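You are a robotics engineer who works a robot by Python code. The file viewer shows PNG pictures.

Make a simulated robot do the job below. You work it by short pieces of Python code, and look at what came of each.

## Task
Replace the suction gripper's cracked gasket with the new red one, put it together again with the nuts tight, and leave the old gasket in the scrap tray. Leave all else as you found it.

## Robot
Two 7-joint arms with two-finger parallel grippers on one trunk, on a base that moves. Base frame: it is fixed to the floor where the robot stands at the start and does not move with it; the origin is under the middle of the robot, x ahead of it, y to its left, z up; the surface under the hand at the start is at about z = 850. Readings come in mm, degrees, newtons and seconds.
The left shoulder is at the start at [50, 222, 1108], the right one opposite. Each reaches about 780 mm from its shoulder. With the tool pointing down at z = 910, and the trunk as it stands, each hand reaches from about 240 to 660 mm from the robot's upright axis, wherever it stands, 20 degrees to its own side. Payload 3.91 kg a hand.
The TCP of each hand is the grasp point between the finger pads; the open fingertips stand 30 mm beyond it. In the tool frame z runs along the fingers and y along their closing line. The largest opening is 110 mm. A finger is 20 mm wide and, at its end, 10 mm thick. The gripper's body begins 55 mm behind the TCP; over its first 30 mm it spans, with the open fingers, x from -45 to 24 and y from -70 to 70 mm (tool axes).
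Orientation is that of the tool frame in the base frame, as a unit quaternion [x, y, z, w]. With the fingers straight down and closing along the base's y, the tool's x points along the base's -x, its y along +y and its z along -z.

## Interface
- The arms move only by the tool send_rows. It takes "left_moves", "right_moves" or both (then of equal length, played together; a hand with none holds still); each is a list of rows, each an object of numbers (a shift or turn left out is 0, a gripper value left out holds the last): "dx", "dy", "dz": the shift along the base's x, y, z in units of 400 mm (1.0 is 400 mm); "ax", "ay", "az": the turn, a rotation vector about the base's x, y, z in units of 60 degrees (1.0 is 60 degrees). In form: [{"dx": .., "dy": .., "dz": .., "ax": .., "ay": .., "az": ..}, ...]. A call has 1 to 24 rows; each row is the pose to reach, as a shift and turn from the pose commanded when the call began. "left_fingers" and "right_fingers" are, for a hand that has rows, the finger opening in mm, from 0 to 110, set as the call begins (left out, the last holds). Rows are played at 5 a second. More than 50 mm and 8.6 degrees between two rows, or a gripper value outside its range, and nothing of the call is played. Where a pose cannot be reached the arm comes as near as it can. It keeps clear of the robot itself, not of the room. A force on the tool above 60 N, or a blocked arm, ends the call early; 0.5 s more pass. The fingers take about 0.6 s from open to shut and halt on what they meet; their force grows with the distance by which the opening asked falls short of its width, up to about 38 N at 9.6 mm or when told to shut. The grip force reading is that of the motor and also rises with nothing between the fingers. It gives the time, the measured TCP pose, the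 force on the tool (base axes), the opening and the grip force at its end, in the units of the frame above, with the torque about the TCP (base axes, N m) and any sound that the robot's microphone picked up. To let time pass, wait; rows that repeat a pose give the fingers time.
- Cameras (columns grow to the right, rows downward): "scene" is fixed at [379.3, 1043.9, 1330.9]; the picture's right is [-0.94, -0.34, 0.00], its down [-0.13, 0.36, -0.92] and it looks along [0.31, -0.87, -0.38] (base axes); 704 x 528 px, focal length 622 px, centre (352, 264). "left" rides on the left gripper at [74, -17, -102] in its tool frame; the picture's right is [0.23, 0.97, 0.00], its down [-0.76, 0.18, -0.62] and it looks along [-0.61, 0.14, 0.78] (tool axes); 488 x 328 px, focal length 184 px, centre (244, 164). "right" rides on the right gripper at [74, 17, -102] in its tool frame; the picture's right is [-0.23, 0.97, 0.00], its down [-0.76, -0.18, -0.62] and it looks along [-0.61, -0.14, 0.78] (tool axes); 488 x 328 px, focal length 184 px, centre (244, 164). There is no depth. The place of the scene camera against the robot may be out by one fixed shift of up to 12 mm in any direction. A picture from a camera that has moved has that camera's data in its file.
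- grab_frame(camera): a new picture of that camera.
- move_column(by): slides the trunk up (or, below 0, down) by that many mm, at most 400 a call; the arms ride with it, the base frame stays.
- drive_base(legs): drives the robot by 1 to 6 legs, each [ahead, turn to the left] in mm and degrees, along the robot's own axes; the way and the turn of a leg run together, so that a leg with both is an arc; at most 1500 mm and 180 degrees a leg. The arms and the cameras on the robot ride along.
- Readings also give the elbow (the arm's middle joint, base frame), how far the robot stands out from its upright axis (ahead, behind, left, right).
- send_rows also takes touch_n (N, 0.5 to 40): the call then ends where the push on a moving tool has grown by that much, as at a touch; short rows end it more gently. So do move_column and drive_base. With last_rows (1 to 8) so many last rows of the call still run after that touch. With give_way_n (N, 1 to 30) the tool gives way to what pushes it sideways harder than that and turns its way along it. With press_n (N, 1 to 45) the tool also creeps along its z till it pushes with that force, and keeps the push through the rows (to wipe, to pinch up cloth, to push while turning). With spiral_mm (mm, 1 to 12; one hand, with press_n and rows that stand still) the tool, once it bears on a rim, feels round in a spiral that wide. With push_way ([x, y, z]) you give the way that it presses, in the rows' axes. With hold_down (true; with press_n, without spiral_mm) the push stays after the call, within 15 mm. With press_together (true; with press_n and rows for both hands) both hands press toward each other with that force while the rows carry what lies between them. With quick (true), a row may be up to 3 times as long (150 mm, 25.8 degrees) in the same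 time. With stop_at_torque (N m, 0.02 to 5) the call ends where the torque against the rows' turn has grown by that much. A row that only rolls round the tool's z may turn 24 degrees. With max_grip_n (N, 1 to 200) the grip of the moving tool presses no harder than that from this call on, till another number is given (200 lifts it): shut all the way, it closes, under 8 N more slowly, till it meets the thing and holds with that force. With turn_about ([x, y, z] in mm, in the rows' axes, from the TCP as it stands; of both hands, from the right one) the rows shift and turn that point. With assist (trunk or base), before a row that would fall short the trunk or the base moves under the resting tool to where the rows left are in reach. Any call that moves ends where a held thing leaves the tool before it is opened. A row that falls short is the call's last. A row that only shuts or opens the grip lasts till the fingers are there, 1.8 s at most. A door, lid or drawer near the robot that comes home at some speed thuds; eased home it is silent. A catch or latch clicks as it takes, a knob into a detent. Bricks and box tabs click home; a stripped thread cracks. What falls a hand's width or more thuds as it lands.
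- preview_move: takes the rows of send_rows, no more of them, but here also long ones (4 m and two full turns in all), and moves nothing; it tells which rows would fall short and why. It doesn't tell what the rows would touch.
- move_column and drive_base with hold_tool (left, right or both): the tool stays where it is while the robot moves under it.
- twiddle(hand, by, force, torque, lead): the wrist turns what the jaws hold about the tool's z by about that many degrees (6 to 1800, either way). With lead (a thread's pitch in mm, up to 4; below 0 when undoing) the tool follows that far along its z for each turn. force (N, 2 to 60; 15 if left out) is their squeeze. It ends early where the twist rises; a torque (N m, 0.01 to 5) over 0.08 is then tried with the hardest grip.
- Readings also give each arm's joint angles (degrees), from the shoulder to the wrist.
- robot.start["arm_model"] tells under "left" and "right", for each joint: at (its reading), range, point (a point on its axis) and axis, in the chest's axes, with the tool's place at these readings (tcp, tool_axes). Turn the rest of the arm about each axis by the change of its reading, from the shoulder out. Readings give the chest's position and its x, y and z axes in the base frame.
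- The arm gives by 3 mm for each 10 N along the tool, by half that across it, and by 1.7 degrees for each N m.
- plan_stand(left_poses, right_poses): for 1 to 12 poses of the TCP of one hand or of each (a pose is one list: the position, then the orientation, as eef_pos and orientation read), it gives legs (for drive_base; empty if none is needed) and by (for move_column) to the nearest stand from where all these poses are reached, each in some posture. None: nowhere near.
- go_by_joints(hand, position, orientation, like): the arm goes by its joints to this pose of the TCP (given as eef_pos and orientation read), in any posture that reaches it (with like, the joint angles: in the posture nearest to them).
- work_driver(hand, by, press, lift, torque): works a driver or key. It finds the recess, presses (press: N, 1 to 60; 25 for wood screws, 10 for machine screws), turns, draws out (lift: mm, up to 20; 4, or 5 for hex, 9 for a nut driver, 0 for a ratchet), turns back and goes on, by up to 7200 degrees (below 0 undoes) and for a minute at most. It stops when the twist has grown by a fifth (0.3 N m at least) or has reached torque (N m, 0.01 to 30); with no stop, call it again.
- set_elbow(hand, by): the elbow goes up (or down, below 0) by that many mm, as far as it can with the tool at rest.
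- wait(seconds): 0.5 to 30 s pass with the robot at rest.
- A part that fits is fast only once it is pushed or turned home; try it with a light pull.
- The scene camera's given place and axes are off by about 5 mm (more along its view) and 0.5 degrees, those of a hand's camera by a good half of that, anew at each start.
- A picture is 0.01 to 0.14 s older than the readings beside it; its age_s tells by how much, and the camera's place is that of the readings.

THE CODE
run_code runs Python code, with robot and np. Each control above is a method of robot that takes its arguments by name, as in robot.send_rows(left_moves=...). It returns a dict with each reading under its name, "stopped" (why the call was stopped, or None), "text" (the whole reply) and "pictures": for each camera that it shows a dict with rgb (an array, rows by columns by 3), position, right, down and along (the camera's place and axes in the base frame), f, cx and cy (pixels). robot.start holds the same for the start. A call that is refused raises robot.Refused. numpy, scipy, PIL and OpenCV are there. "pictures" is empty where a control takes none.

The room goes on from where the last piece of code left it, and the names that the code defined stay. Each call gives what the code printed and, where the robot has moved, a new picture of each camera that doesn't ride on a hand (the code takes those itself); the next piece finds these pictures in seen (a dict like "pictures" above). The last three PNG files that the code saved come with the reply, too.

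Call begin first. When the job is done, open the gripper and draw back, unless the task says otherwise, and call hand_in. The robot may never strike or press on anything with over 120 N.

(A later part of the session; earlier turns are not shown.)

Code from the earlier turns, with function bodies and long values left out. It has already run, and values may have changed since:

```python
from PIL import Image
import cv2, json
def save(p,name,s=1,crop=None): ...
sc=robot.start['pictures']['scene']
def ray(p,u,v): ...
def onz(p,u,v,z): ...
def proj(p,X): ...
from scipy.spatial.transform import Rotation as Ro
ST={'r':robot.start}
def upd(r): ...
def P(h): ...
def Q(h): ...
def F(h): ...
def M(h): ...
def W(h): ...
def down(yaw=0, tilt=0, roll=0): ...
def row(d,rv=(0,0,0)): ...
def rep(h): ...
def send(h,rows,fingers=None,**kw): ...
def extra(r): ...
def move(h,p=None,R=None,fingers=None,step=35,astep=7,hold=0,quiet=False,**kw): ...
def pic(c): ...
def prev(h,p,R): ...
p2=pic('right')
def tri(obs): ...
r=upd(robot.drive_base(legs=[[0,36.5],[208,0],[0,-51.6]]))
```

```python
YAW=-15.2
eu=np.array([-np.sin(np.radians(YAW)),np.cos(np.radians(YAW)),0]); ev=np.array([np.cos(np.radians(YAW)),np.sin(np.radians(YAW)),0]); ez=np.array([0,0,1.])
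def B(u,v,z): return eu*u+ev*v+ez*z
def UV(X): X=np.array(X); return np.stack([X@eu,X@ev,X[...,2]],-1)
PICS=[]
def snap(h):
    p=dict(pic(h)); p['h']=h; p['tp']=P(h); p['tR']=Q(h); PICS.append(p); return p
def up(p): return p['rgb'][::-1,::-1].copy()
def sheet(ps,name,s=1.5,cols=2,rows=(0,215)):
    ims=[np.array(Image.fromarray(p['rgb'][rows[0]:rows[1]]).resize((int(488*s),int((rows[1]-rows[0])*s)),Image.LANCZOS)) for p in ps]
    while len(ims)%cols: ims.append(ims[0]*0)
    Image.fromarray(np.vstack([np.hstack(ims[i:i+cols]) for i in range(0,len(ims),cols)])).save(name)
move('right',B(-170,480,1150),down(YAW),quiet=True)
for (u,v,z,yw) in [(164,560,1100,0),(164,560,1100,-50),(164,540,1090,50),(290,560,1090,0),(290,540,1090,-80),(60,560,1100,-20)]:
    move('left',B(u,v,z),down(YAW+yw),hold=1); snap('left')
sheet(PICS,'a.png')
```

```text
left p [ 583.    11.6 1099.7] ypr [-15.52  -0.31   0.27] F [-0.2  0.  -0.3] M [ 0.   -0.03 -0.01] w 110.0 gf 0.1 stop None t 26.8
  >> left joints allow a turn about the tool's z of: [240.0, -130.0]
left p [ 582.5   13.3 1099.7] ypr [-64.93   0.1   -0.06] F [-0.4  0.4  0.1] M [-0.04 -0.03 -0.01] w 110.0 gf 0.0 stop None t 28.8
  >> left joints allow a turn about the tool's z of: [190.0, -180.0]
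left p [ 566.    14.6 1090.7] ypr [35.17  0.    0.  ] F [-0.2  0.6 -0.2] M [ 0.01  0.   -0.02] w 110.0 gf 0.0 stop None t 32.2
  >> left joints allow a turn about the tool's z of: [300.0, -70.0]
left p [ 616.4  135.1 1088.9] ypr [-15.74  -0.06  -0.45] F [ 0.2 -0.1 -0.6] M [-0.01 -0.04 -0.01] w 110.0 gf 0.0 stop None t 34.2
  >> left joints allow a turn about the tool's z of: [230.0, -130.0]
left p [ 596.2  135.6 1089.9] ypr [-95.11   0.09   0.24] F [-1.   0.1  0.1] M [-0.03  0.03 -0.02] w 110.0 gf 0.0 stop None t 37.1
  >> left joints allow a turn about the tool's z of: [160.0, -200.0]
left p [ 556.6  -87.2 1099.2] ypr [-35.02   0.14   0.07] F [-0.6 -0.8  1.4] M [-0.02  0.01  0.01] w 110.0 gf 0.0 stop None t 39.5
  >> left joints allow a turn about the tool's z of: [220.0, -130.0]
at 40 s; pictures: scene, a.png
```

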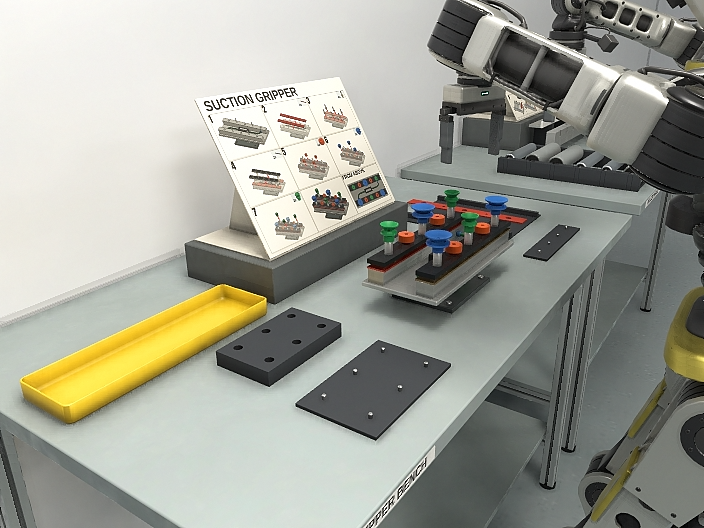

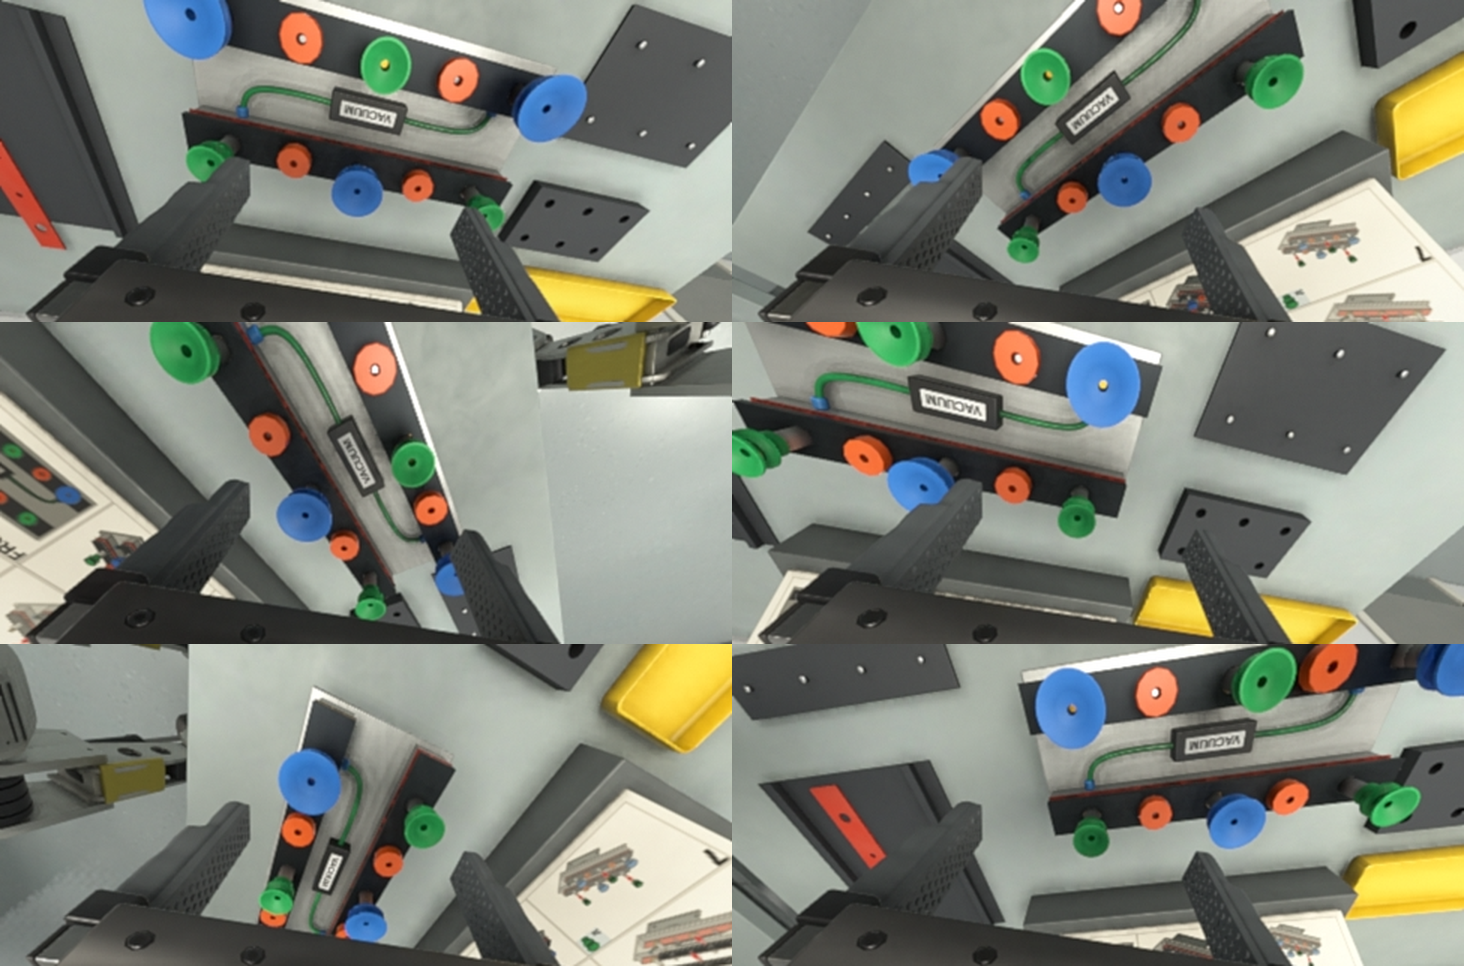

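```python
from scipy.optimize import least_squares
from scipy import ndimage as ndi
G={0:dict(nR=(191,15),NR=(302,38),nM=(385,64),NL=(458,80),nL=(547,108),FR=(293,162),fM=(357,192),FL=(418,187),fR=(204,162)),
1:dict(NL=(1118,8),nM=(1048,75),NR=(999,121),fL=(1280,78),FL=(1181,125),fM=(1124,181),FR=(1072,199),fR=(1022,247)),
2:dict(NR=(375,369),nM=(413,464),NL=(431,509),fR=(186,352),FR=(267,436),fM=(304,516),FL=(344,547),fL=(370,607)),
3:dict(NL=(1017,357),nL=(1103,384),FR=(864,458),fM=(922,488),FL=(1013,487),fL=(1077,519),fR=(745,453)),
4:dict(nL=(311,782),NL=(297,831),nM=(276,898),fL=(424,828),FL=(388,862),fM=(365,924)),
5:dict(nR=(1072,709),NR=(1155,692),nM=(1262,682),NL=(1332,667),fR=(1091,838),FR=(1155,815),fM=(1234,822),FL=(1289,798),fL=(1395,805))}
def blob(p,u,v,r=5,it=3):
    # centre of a spot that differs from the ring around it; u,v in continuous pixel coords (pixel centre = i+.5)
    im=p['rgb'].astype(np.float32); S=4
    for _ in range(it):
        g=np.arange(-r*S,r*S+1)/S; X,Y=np.meshgrid(g,g); rr=np.hypot(X,Y)
        pa=cv2.remap(im,(X+u-.5).astype(np.float32),(Y+v-.5).astype(np.float32),cv2.INTER_CUBIC,borderMode=cv2.BORDER_REPLICATE)
        bg=np.median(pa[(rr>r*.8)&(rr<=r)],0); d=np.linalg.norm(pa-bg,axis=2)*(rr<=r)
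        t=min(np.percentile(d[rr<r],93)*.55,70); m=ndi.binary_fill_holes(d>t); lab,n=ndi.label(m)
        if n==0: return None
        k=1+np.argmax([((lab==i+1)*np.exp(-rr**2/(r*r*.4))).sum() for i in range(n)]); m=lab==k
        u+=X[m].mean(); v+=Y[m].mean()
    return u,v
OBS=[]
for i,g in G.items():
    for n,(a,b) in g.items():
        u=(a-732*(i%2))/1.5; v=(b-322*(i//2))/1.5
        q=blob(PICS[i],u,v,5)
        OBS.append((i,n,q[0],q[1]))
CAL={'left':np.zeros(6),'right':np.zeros(6),'scene':np.zeros(6)}
def cal(p,c=None):
    h=p.get('h','scene'); c=CAL[h] if c is None else c
    A=np.array([p['right'],p['down'],p['along']],float).T
    U_,_,Vt=np.linalg.svd(A);A=U_@Vt
    A2=A@Ro.from_rotvec(c[3:],degrees=True).as_matrix()
    q=dict(p);q['position']=np.array(p['position'])+A@c[:3];q['right'],q['down'],q['along']=A2.T
    return q
PT={}
def bundle(obs,hs=('left',),verbose=True):
    names=sorted({o[1] for o in obs if sum(x[1]==o[1] for x in obs)>1}); obs=[o for o in obs if o[1] in names]
    ids=sorted({o[0] for o in obs})
    X0=[tri([(cal(PICS[i]),u,v) for i,m,u,v in obs if m==n])[0] for n in names]
    nh=len(hs)
    def res(x):
        C=dict(CAL); C.update({h:x[6*k:6*k+6] for k,h in enumerate(hs)})
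        E=x[6*nh:6*nh+6*len(ids)].reshape(-1,6); Xs=x[6*nh+6*len(ids):].reshape(-1,3)
        cams={i:cal(PICS[i],C[PICS[i].get('h','scene')]+E[k]) for k,i in enumerate(ids)}
        out=[(proj(cams[i],Xs[names.index(n)])-[u,v])/.35 for i,n,u,v in obs]
        out+=[C[h]/(np.array([3,3,3,.35,.35,.35])*(2.5 if h=='scene' else 1)) for h in hs]+[(E/np.array([.4,.4,.4,.08,.08,.08])).ravel()]
        return np.concatenate(out)
    s=least_squares(res,np.concatenate([CAL[h] for h in hs]+[np.zeros(6*len(ids))]+X0),loss='soft_l1')
    x=s.x
    for k,h in enumerate(hs): CAL[h]=x[6*k:6*k+6]; print(h,CAL[h])
    Xs=x[6*nh+6*len(ids):].reshape(-1,3); rr=res(x)[:2*len(obs)].reshape(-1,2)*.35
    print('rms',np.sqrt((rr**2).mean()),'E',x[6*nh:6*nh+6*len(ids)].reshape(-1,6).std(0))
    for o,e in zip(obs,rr):
        if np.hypot(*e)>1: print('out',o[:2],e)
    for n,X in zip(names,Xs):
        PT[n]=X
        if verbose: print(n,X,UV(X))
bundle(OBS)
print({k:v for k,v in PICS[0].items() if k!='rgb'})
```

```text
left [ 3.12  0.85  0.78 -0.24  0.26 -0.13]
rms 0.13691168818227384 E [0.37 0.13 0.2  0.02 0.05 0.06]
FL [632.66  64.45 968.56] [228.07 593.63 968.56]
FR [603.42 -46.77 969.17] [113.07 594.58 969.17]
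NL [545.41  87.11 968.65] [227.07 503.49 968.65]
NR [516.29 -24.32 969.07] [111.9  504.61 969.07]
fL [647.23 120.24 996.01] [285.72 593.06 996.01]
fM [618.06   8.7  996.55] [170.45 594.16 996.55]
fR [ 588.83 -102.07  997.41] [ 55.88 594.99 997.41]
nL [559.96 142.88 996.19] [284.7  502.91 996.19]
nM [530.86  31.55 996.39] [169.63 504.02 996.39]
nR [501.93 -79.69 997.13] [ 54.69 505.27 997.13]
{'position': array([ 507.2,   14.6, 1202.9]), 'right': array([0.04, 1.  , 0.01]), 'down': array([ 0.78, -0.04,  0.63]), 'along': array([ 0.63, -0.02, -0.78]), 'f': 184.3, 'cx': 244.0, 'cy': 164.0, 'age_s': 0.121, 'h': 'left', 'tp': array([ 583. ,   11.6, 1099.7]), 'tR': Rotation.from_matrix(array([[-0.96,  0.27,  0.01],
                            [ 0.27,  0.96,  0.  ],
                            [-0.01,  0.  , -1.  ]]))}
at 40 s; pictures: none, as the robot has not moved
```

```python
YAW=-14.7
eu=np.array([-np.sin(np.radians(YAW)),np.cos(np.radians(YAW)),0]); ev=np.array([np.cos(np.radians(YAW)),np.sin(np.radians(YAW)),0])
move('left',B(470,540,1100),down(YAW),quiet=True,hold=1); snap('left')
move('left',B(470,520,1000),down(YAW),quiet=True,hold=1); snap('left')
move('left',B(470,660,1000),down(YAW),quiet=True,hold=1); snap('left')
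move('left',B(470,600,1020),down(YAW-50),quiet=True,hold=1); snap('left')
move('left',B(470,520,1100),down(YAW),quiet=True,hold=1)
sheet(PICS[6:10],'a.png')
n0=len(PICS)
for (u,v,z,yw) in [(0,540,1110,0),(164,540,1090,0),(164,540,1090,55),(130,530,1080,-45),(40,530,1080,80),(100,500,1060,15)]:
    move('right',B(u,v,z),down(YAW+yw),hold=1); snap('right')
sheet(PICS[n0:],'b.png')
```

```text
right p [ 521.8 -135.1 1112.8] ypr [-15.06   0.     0.  ] F [0.3 0.1 0.1] M [0.01 0.03 0.01] w 110.1 gf 0.1 stop None t 51.2
  >> right joints allow a turn about the tool's z of: [310.0, -50.0]
right p [ 564.3   22.  1089.4] ypr [-14.71   0.21  -0.14] F [ 0.7 -0.4 -0.3] M [-0.01  0.01  0.04] w 110.1 gf 0.0 stop None t 52.8
  >> right joints allow a turn about the tool's z of: [310.0, -70.0]
right p [ 564.3   20.7 1090.2] ypr [40.6  -0.19  0.18] F [ 0.2  0.1 -0.9] M [0.   0.03 0.  ] w 110.1 gf 0.0 stop None t 54.7
  >> right joints allow a turn about the tool's z of: [360.0, -10.0]
right p [ 546.8   -9.2 1079.9] ypr [-59.9   -0.3    0.17] F [ 0.  -0.8  0.6] M [ 0.01 -0.01  0.  ] w 110.1 gf 0.0 stop None t 58.0
  >> right joints allow a turn about the tool's z of: [260.0, -110.0]
right p [ 523.3  -86.2 1079.3] ypr [52.31 -0.1  -0.31] F [-0.3 -0.2  0. ] M [0.03 0.01 0.  ] w 110.1 gf 0.1 stop None t 61.9
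  >> right hand out of reach, approached as far as the arm can: row 17 (row 17: joint 7 at its end (1 is at the shoulder); short by 4.0 mm and 6.0 degrees) | right joints allow a turn about the tool's z of: [340.0, 0.0]
right p [ 509.   -31.8 1061.6] ypr [-0.11  0.34  0.11] F [-0.2 -0.6  0.1] M [0.01 0.02 0.03] w 110.1 gf 0.0 stop None t 64.0
  >> right joints allow a turn about the tool's z of: [320.0, -60.0]
at 64 s; pictures: scene, a.png, b.png
```

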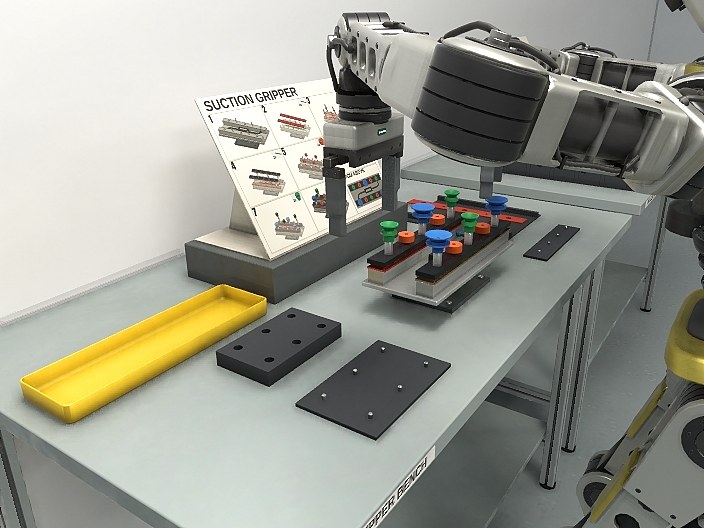

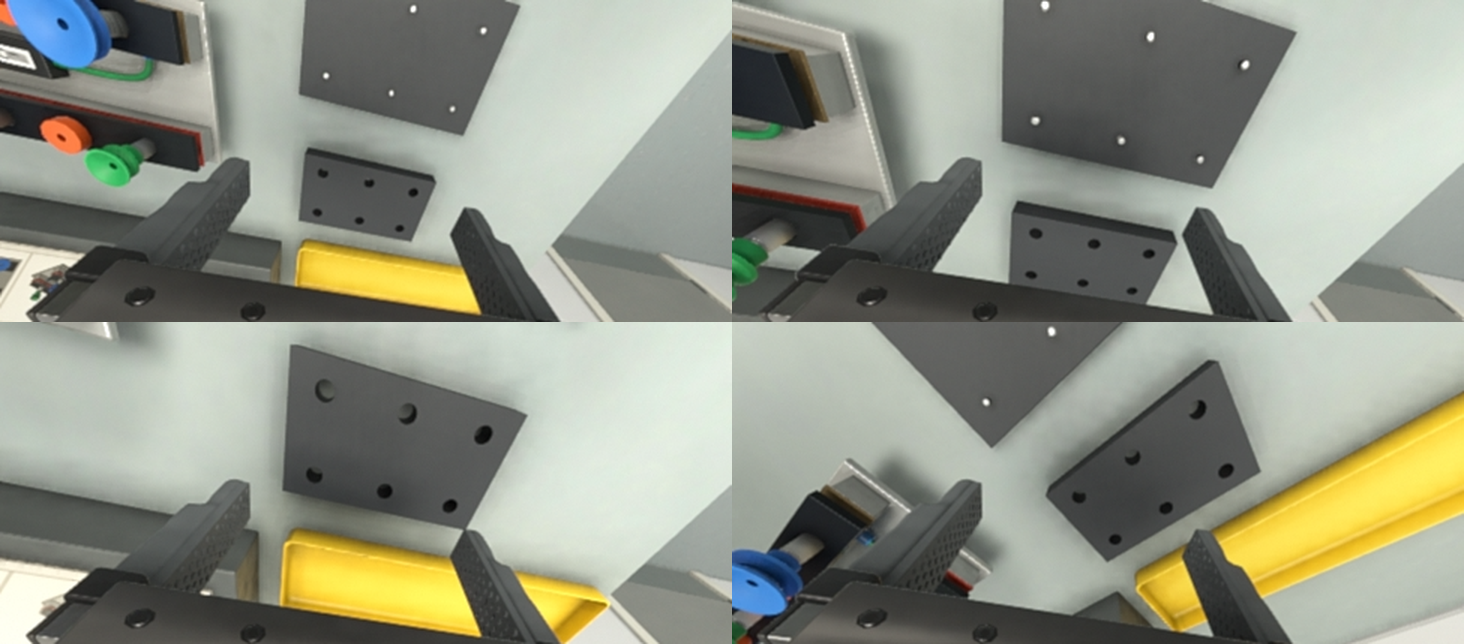

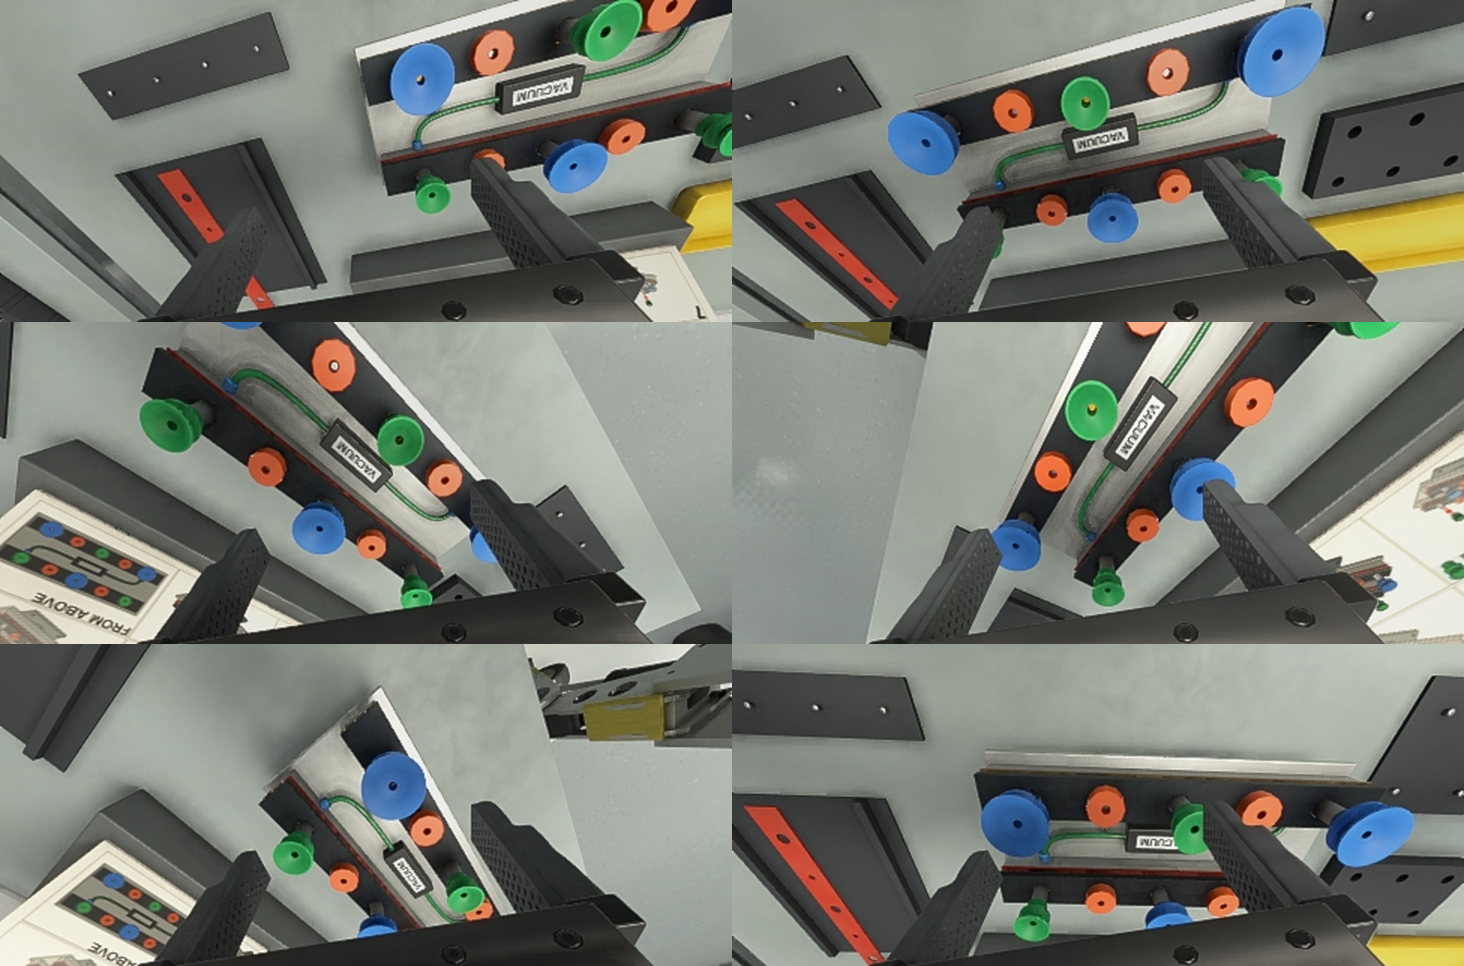

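```python
move('right',B(-100,520,1080),down(YAW),quiet=True)
n1=len(PICS)
for (u,v,z,yw,tl) in [(-170,500,1000,0,0),(-150,480,980,-40,0),(-190,610,1000,0,0),(-190,690,1030,0,0),(-170,680,1000,-70,0),(-200,660,1010,50,0)]:
    move('right',B(u,v,z),down(YAW+yw,tl),hold=1); snap('right')
sheet(PICS[n1:],'b.png')
print(n0,n1)
```

```text
right p [ 441.2 -293.  1000.9] ypr [-14.82  -0.34   0.04] F [0.4 0.1 0.3] M [ 0.   -0.01  0.02] w 110.1 gf 0.0 stop None t 67.1
  >> right joints allow a turn about the tool's z of: [310.0, -30.0]
right p [ 427.6 -267.3  979.9] ypr [-54.77   0.05   0.1 ] F [-0.2 -0.2  0.3] M [-0.03  0.02 -0.01] w 110.1 gf 0.1 stop None t 68.6
  >> right joints allow a turn about the tool's z of: [260.0, -70.0]
right p [ 541.5 -338.1  998.6] ypr [-14.59   0.43  -0.29] F [-0.8  1.1 -0.4] M [ 0.   -0.02  0.  ] w 110.1 gf 0.1 stop None t 70.2
  >> right joints allow a turn about the tool's z of: [320.0, -20.0]
right p [ 618.4 -356.3 1031.8] ypr [-14.59   0.11  -0.01] F [-0.2 -0.4 -0.9] M [ 0.01 -0.05  0.01] w 110.1 gf 0.0 stop None t 71.3
  >> right joints allow a turn about the tool's z of: [330.0, 0.0]
right p [ 614.4 -339.1  998.4] ypr [-84.89  -0.57   0.06] F [ 0.3  0.  -0.4] M [0.   0.   0.03] w 110.1 gf 0.1 stop None t 74.1
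  >> right joints allow a turn about the tool's z of: [260.0, -80.0]
right p [ 595.5 -353.5 1006.2] ypr [-2.18 -0.11  0.12] F [ 0.  -0.1  0.1] M [ 0.01 -0.01 -0.01] w 110.1 gf 0.0 stop None t 77.2
  >> right hand out of reach, approached as far as the arm can: row 13 (row 13: joint 7 at its end (1 is at the shoulder); short by 0.0 mm and 4.0 degrees) | right joints allow a turn about the tool's z of: [340.0, 0.0]
10 16
at 77 s; pictures: scene, b.png
```

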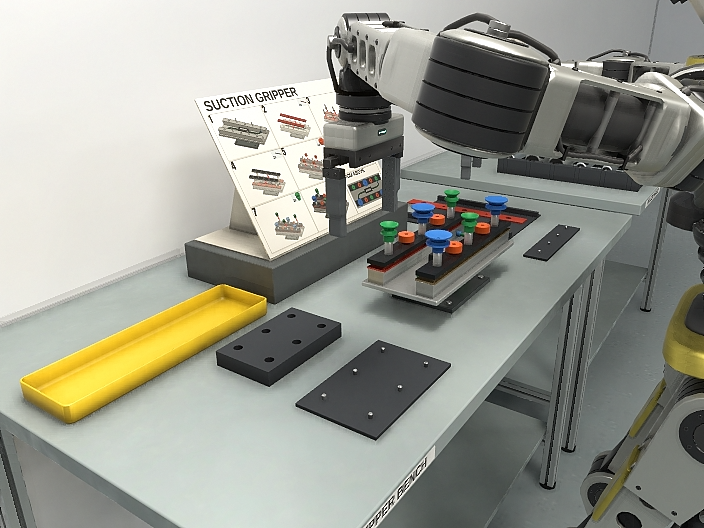

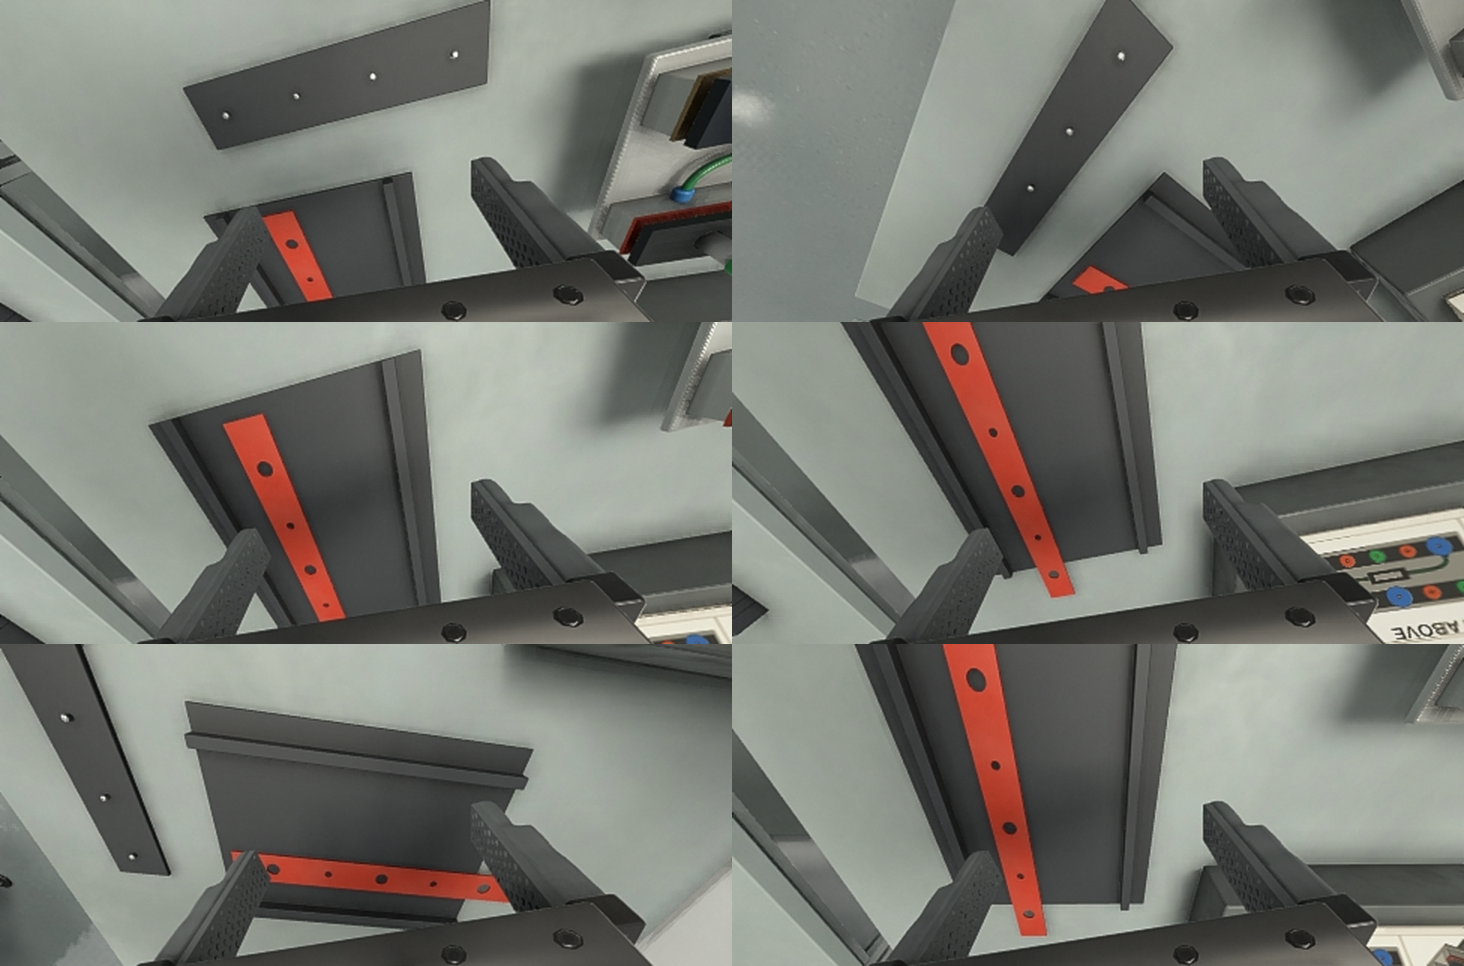

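```python
def addG(G,base,r=5):
    for k,g in G.items():
        i=base+k
        for n,t in g.items():
            a,b=t[:2]; rr=t[2] if len(t)>2 else r
            u=(a-732*(k%2))/1.5; v=(b-322*(k//2))/1.5
            q=blob(PICS[i],u,v,rr)
            OBS.append((i,n,q[0],q[1]))
OBS=[o for o in OBS if o[0]<6]
addG({0:dict(p2=(413,9),p3=(483,31),p4=(326,76),p5=(391,93),p6=(452,109),h1=(323,173,6),h2=(369,183,6),h3=(413,192,6),h4=(317,212),h5=(359,220),h6=(399,228),nL=(62,24),FL=(61,137),fL=(112,166)),
1:dict(p1=(1045,6),p2=(1150,37),p3=(1245,65),p4=(1035,121),p5=(1121,141),p6=(1200,159),h1=(1036,233,8),h2=(1094,244,7),h3=(1149,254,7),h4=(1031,275,6),h5=(1083,283,6),h6=(1132,291,6)),
2:dict(h2=(408,413,10),h3=(484,434,10),h4=(314,475,9),h5=(385,491,9),h6=(450,506,9)),
3:dict(p4=(986,402),p5=(1051,331),h1=(1079,497,8),h2=(1132,457,9),h3=(1197,409,10),h4=(1115,539,7),h5=(1166,508,8),h6=(1226,471,9))},6)
addG({0:dict(nR=(421,79),NR=(492,53),nM=(606,32),fR=(432,195),fM=(576,166),FL=(625,137),q1=(256,49),q2=(205,65),q3=(156,80),q4=(110,93),g1=(187,198,7),g2=(209,229,4)),
1:dict(nR=(922,143),NR=(1012,111),nM=(1086,103),NL=(1167,73),nL=(1277,54),FR=(1051,212),fM=(1112,218),FL=(1174,187),h1=(1355,132,8),h2=(1417,119,8),h4=(1338,181,7),h5=(1393,171,7),q1=(841,90),q2=(793,104)),
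2:dict(NR=(334,366),nM=(399,440),NL=(444,480),fR=(171,425),FR=(265,470),fM=(319,529),FL=(371,547)),
3:dict(nM=(1092,409),NR=(1052,473),nR=(1015,546),FL=(1250,403),fM=(1200,489),FR=(1142,527),fR=(1108,591)),
4:dict(nR=(393,787),NR=(427,831),nM=(463,898),fR=(294,855),FR=(344,881)),
5:dict(nR=(1018,824),NR=(1105,807),NL=(1261,814),nL=(1371,834),fR=(1032,923),FR=(1100,901),FL=(1222,904),q1=(883,710),q2=(817,708),q3=(750,706))},10)
addG({0:dict(q1=(455,54),q2=(373,76),q3=(296,96),q4=(226,116),g1=(292,244,7),g2=(310,279,4)),
1:dict(q1=(1121,56),q2=(1070,131),q3=(1031,188)),
2:dict(g1=(265,469,9),g2=(290,526),g3=(310,570,7),g4=(326,605,4)),
3:dict(g1=(960,354,11),g2=(993,432,6),g3=(1018,491,7),g4=(1038,537,4),g5=(1054,575,6)),
4:dict(q2=(67,717),q3=(104,798),q4=(132,856),g1=(273,869,7),g2=(328,874),g3=(381,879,7),g4=(433,884),g5=(483,888,7)),
5:dict(g1=(976,679,12),g2=(995,765,6),g3=(1009,828,8),g4=(1020,876,4),g5=(1029,914,6))},16)
bundle(OBS,('left','right'))
```

```text
left [ 2.49  1.2   0.49 -0.35  0.35 -0.06]
right [ 2.21  1.67  1.6  -0.13  0.23 -0.2 ]
rms 0.20421988654145382 E [0.32 0.32 0.24 0.05 0.05 0.23]
out (8, 'h2') [-1.53 -0.18]
out (9, 'h3') [-1.08 -0.35]
out (13, 'nM') [-1.08  0.16]
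FL [633.    64.19 969.65] [222.72 595.99 969.65]
FR [603.92 -46.95 969.73] [107.83 596.07 969.73]
NL [545.88  86.9  969.65] [222.58 505.96 969.65]
NR [516.83 -24.41 969.5 ] [107.54 506.1  969.5 ]
fL [647.32 119.82 997.36] [280.16 595.73 997.36]
fM [618.42   8.51 997.4 ] [165.16 596.02 997.4 ]
fR [ 589.4  -102.6   997.36] [ 50.32 596.14 997.36]
g1 [ 509.31 -418.5   861.73] [-275.56  598.83  861.73]
g2 [ 564.96 -433.08  861.45] [-275.54  656.36  861.45]
g3 [ 620.62 -447.98  860.73] [-275.83  713.99  860.73]
g4 [ 676.39 -462.48  860.86] [-275.7   771.61  860.86]
g5 [ 732.32 -477.13  860.8 ] [-275.68  829.43  860.8 ]
h1 [711.4  263.32 877.29] [435.22 621.29 877.29]
h2 [727.4  321.99 876.57] [496.04 621.89 876.57]
h3 [741.42 380.14 877.75] [555.84 620.68 877.75]
h4 [769.81 248.16 877.03] [435.39 681.64 877.03]
h5 [784.95 306.6  876.78] [495.75 681.45 876.78]
h6 [799.66 365.06 877.2 ] [556.03 680.85 877.2 ]
nL [560.4  142.4  997.36] [279.95 505.92 997.36]
nM [531.38  31.38 996.89] [165.19 506.02 996.89]
nR [502.31 -80.   996.91] [ 50.08 506.17 996.91]
p2 [555.52 366.29 866.07] [495.26 444.39 866.07]
p3 [573.59 436.37 864.9 ] [567.64 444.08 864.9 ]
p4 [607.19 278.43 865.75] [423.4  516.67 865.75]
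p5 [625.17 348.19 865.16] [495.44 516.35 865.16]
p6 [643.03 417.73 866.55] [567.23 515.98 866.55]
q1 [ 422.35 -208.53  864.49] [-94.53 461.44 864.49]
q2 [ 407.15 -266.28  864.91] [-154.24  461.39  864.91]
q3 [ 391.64 -324.09  864.83] [-214.1   461.06  864.83]
q4 [ 376.71 -382.01  865.29] [-273.92  461.32  865.29]
at 77 s; pictures: none, as the robot has not moved
```

```python
move('right',B(-150,520,1040),down(YAW),quiet=True)
prev('right',B(-40,506,965),down(YAW+90,35))
prev('right',B(-40,480,965),down(YAW+60,35))
prev('left',B(365,506,965),down(YAW-90,40))
prev('left',B(280,440,965),down(YAW,35))
print(ST['r']['right_joint angles'],ST['r']['left_joint angles'])
```

```text
right hand would fall short: row 1 (row 1: joint 7 at its end (1 is at the shoulder); short by 77.0 mm and 55.0 degrees; another posture of the arm reaches the last pose; with assist the robot looks for a place from which the rows are in reach)
right hand would fall short: row 1 (row 1: joint 7 at its end (1 is at the shoulder); short by 33.0 mm and 17.0 degrees; another posture of the arm reaches the last pose; with assist the robot looks for a place from which the rows are in reach)
every row is in reach
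left hand would fall short: row 1 (row 1: joint 4 at its end (1 is at the shoulder); short by 87.0 mm and 12.0 degrees; the last pose is in reach with the trunk moved by -200.0 mm; with assist the robot looks for a place from which the rows are in reach)
[87.0, 70.0, -80.8, 113.8, -88.7, 96.2, -136.5] [122.2, 67.8, -110.8, 112.3, 104.5, -93.9, 43.2]
at 79 s; pictures: scene
```

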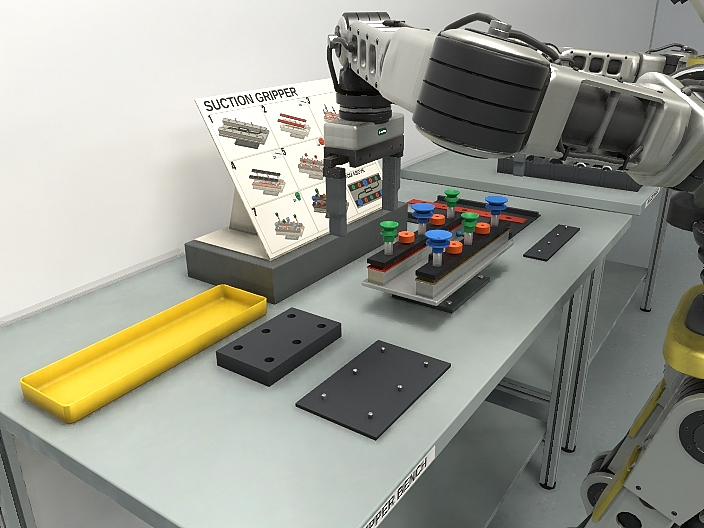

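```python
move('left',B(440,506,1050),down(YAW-90,40),quiet=True)
move('left',B(385,506,965),down(YAW-90,40),hold=1); p=snap('left')
def rect(p,o,ex,ey,xr,yr,s=5,grid=10,lab=True):
    # view of the plane o + x*ex + y*ey ; x to the right, y up
    p=cal(p)
    xs=np.arange(xr[0],xr[1],1/s)+.5/s; ys=np.arange(yr[1],yr[0],-1/s)-.5/s
    X,Y=np.meshgrid(xs,ys); uv=proj(p,o+X[...,None]*ex+Y[...,None]*ey)-.5
    im=cv2.remap(p['rgb'],uv[...,0].astype(np.float32),uv[...,1].astype(np.float32),cv2.INTER_CUBIC)
    if grid:
        ov=im.copy()
        for x in np.arange(np.ceil(xr[0]/grid)*grid,xr[1],grid):
            c=int((x-xr[0])*s); cv2.line(ov,(c,0),(c,im.shape[0]),(255,255,0),1)
        for y in np.arange(np.ceil(yr[0]/grid)*grid,yr[1],grid):
            c=int((yr[1]-y)*s); cv2.line(ov,(0,c),(im.shape[1],c),(255,255,0),1)
        im=cv2.addWeighted(ov,.3,im,.7,0)
        if lab:
            for x in np.arange(np.ceil(xr[0]/grid)*grid,xr[1],grid*(2 if s*grid<40 else 1)): cv2.putText(im,'%d'%x,(int((x-xr[0])*s)+1,10),0,.35,(255,0,255),1)
            for y in np.arange(np.ceil(yr[0]/grid)*grid,yr[1],grid*(2 if s*grid<25 else 1)): cv2.putText(im,'%d'%y,(0,int((yr[1]-y)*s)-1),0,.35,(255,0,255),1)
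    return im
save(up(p),'l.png',3,(0,100,488,328))
save(rect(p,B(280,0,0),-ev,ez,(-620,-470),(890,1020),7),'a.png')
print(UV(cal(p)['position']))
```

```text
left p [588.6 246.3 967.7] ypr [-104.46  -39.96   -0.19] F [-0.1  0.9  0.6] M [ 0.01 -0.02 -0.01] w 110.0 gf 0.1 stop None t 83.1
  >> left joints allow a turn about the tool's z of: [100.0, -250.0]
[ 509.76  490.25 1000.09]
at 83 s; pictures: scene, l.png, a.png
```

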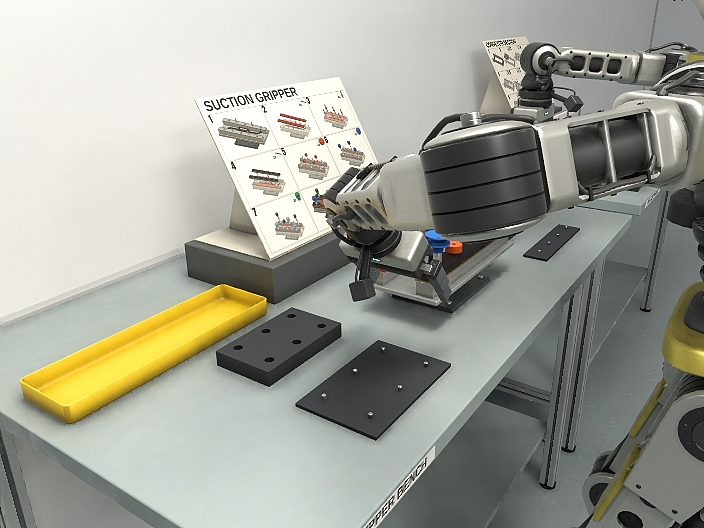

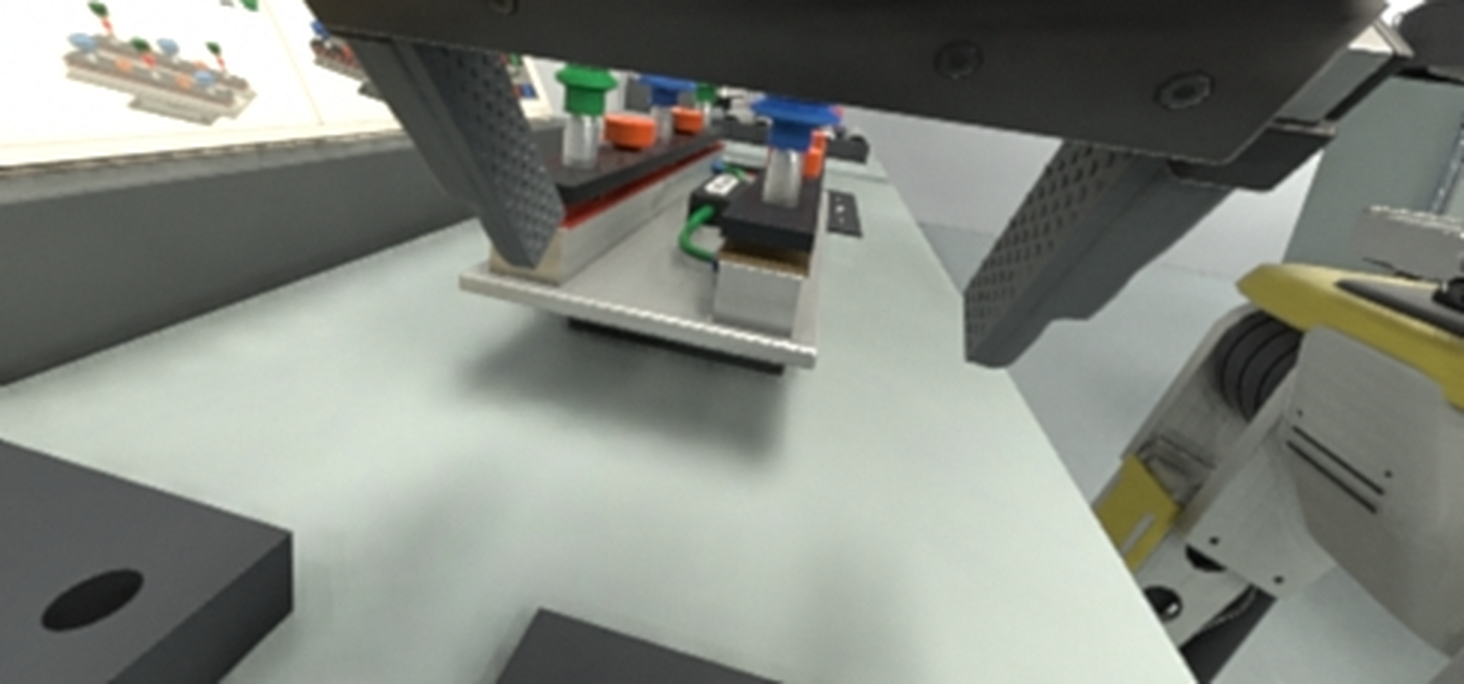

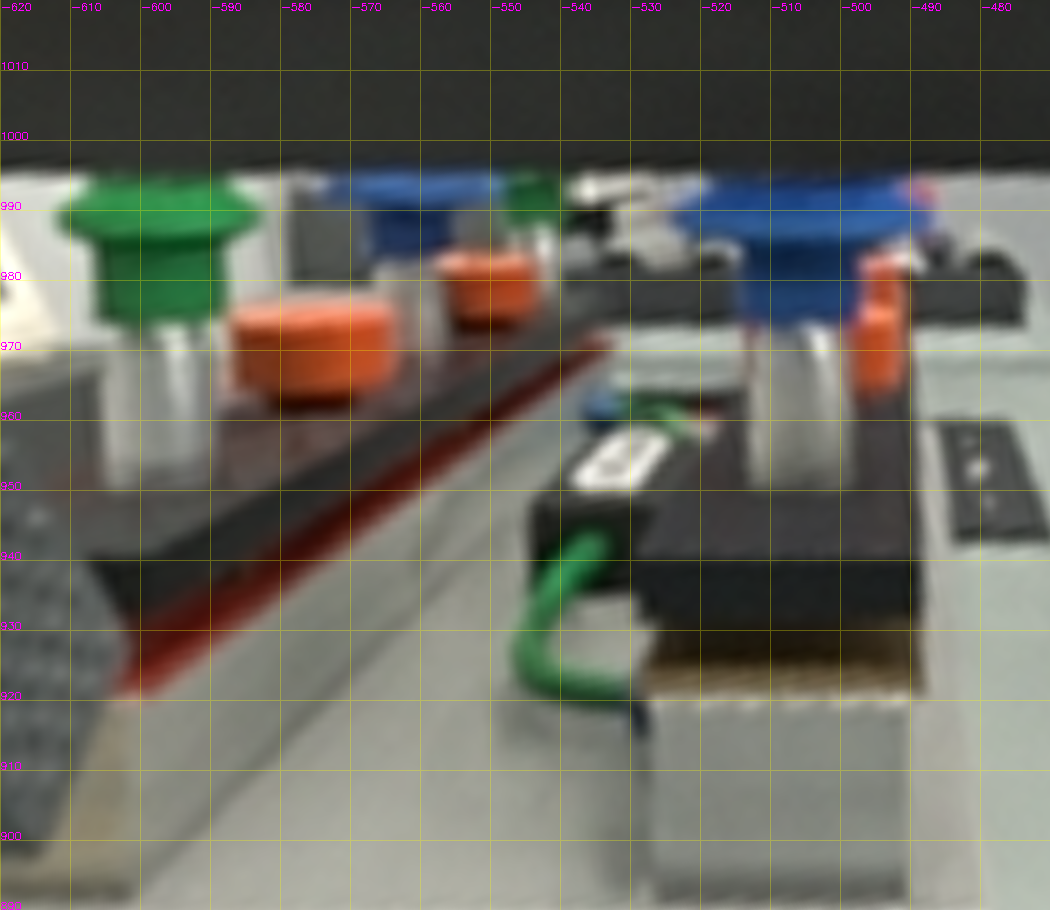

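```python
pa=p
move('left',B(370,506,1020),down(YAW-90,40),hold=1); p=snap('left')
save(np.hstack([rect(p,B(280,0,0),-ev,ez,(-620,-470),(930,1020),6),rect(pa,B(322,0,0),-ev,ez,(-545,-470),(890,980),6)]),'a.png')
move('left',B(430,506,1100),down(YAW,0),quiet=True)
save(np.vstack([rect(PICS[11],B(0,0,953),-eu,ev,(-340,10),(470,540),4),rect(PICS[15],B(0,0,953),-eu,ev,(-340,10),(470,540),4),rect(PICS[0],B(0,0,1004),-eu,ev,(-340,10),(470,540),4),rect(PICS[11],B(0,0,969.6),-eu,ev,(-340,10),(470,540),4)]),'b.png')
save(np.hstack([rect(PICS[i],B(0,0,861),-eu,ev,(110,340),(540,890),2.2) for i in (18,19,20)]),'c.png')
```

```text
left p [ 581.9  230.  1021.3] ypr [-105.13  -40.07    0.25] F [-0.3 -0.3  0.3] M [-0.01 -0.02 -0.03] w 110.0 gf 0.0 stop None t 84.0
  >> left joints allow a turn about the tool's z of: [110.0, -240.0]
at 87 s; pictures: scene, a.png, b.png, c.png
```

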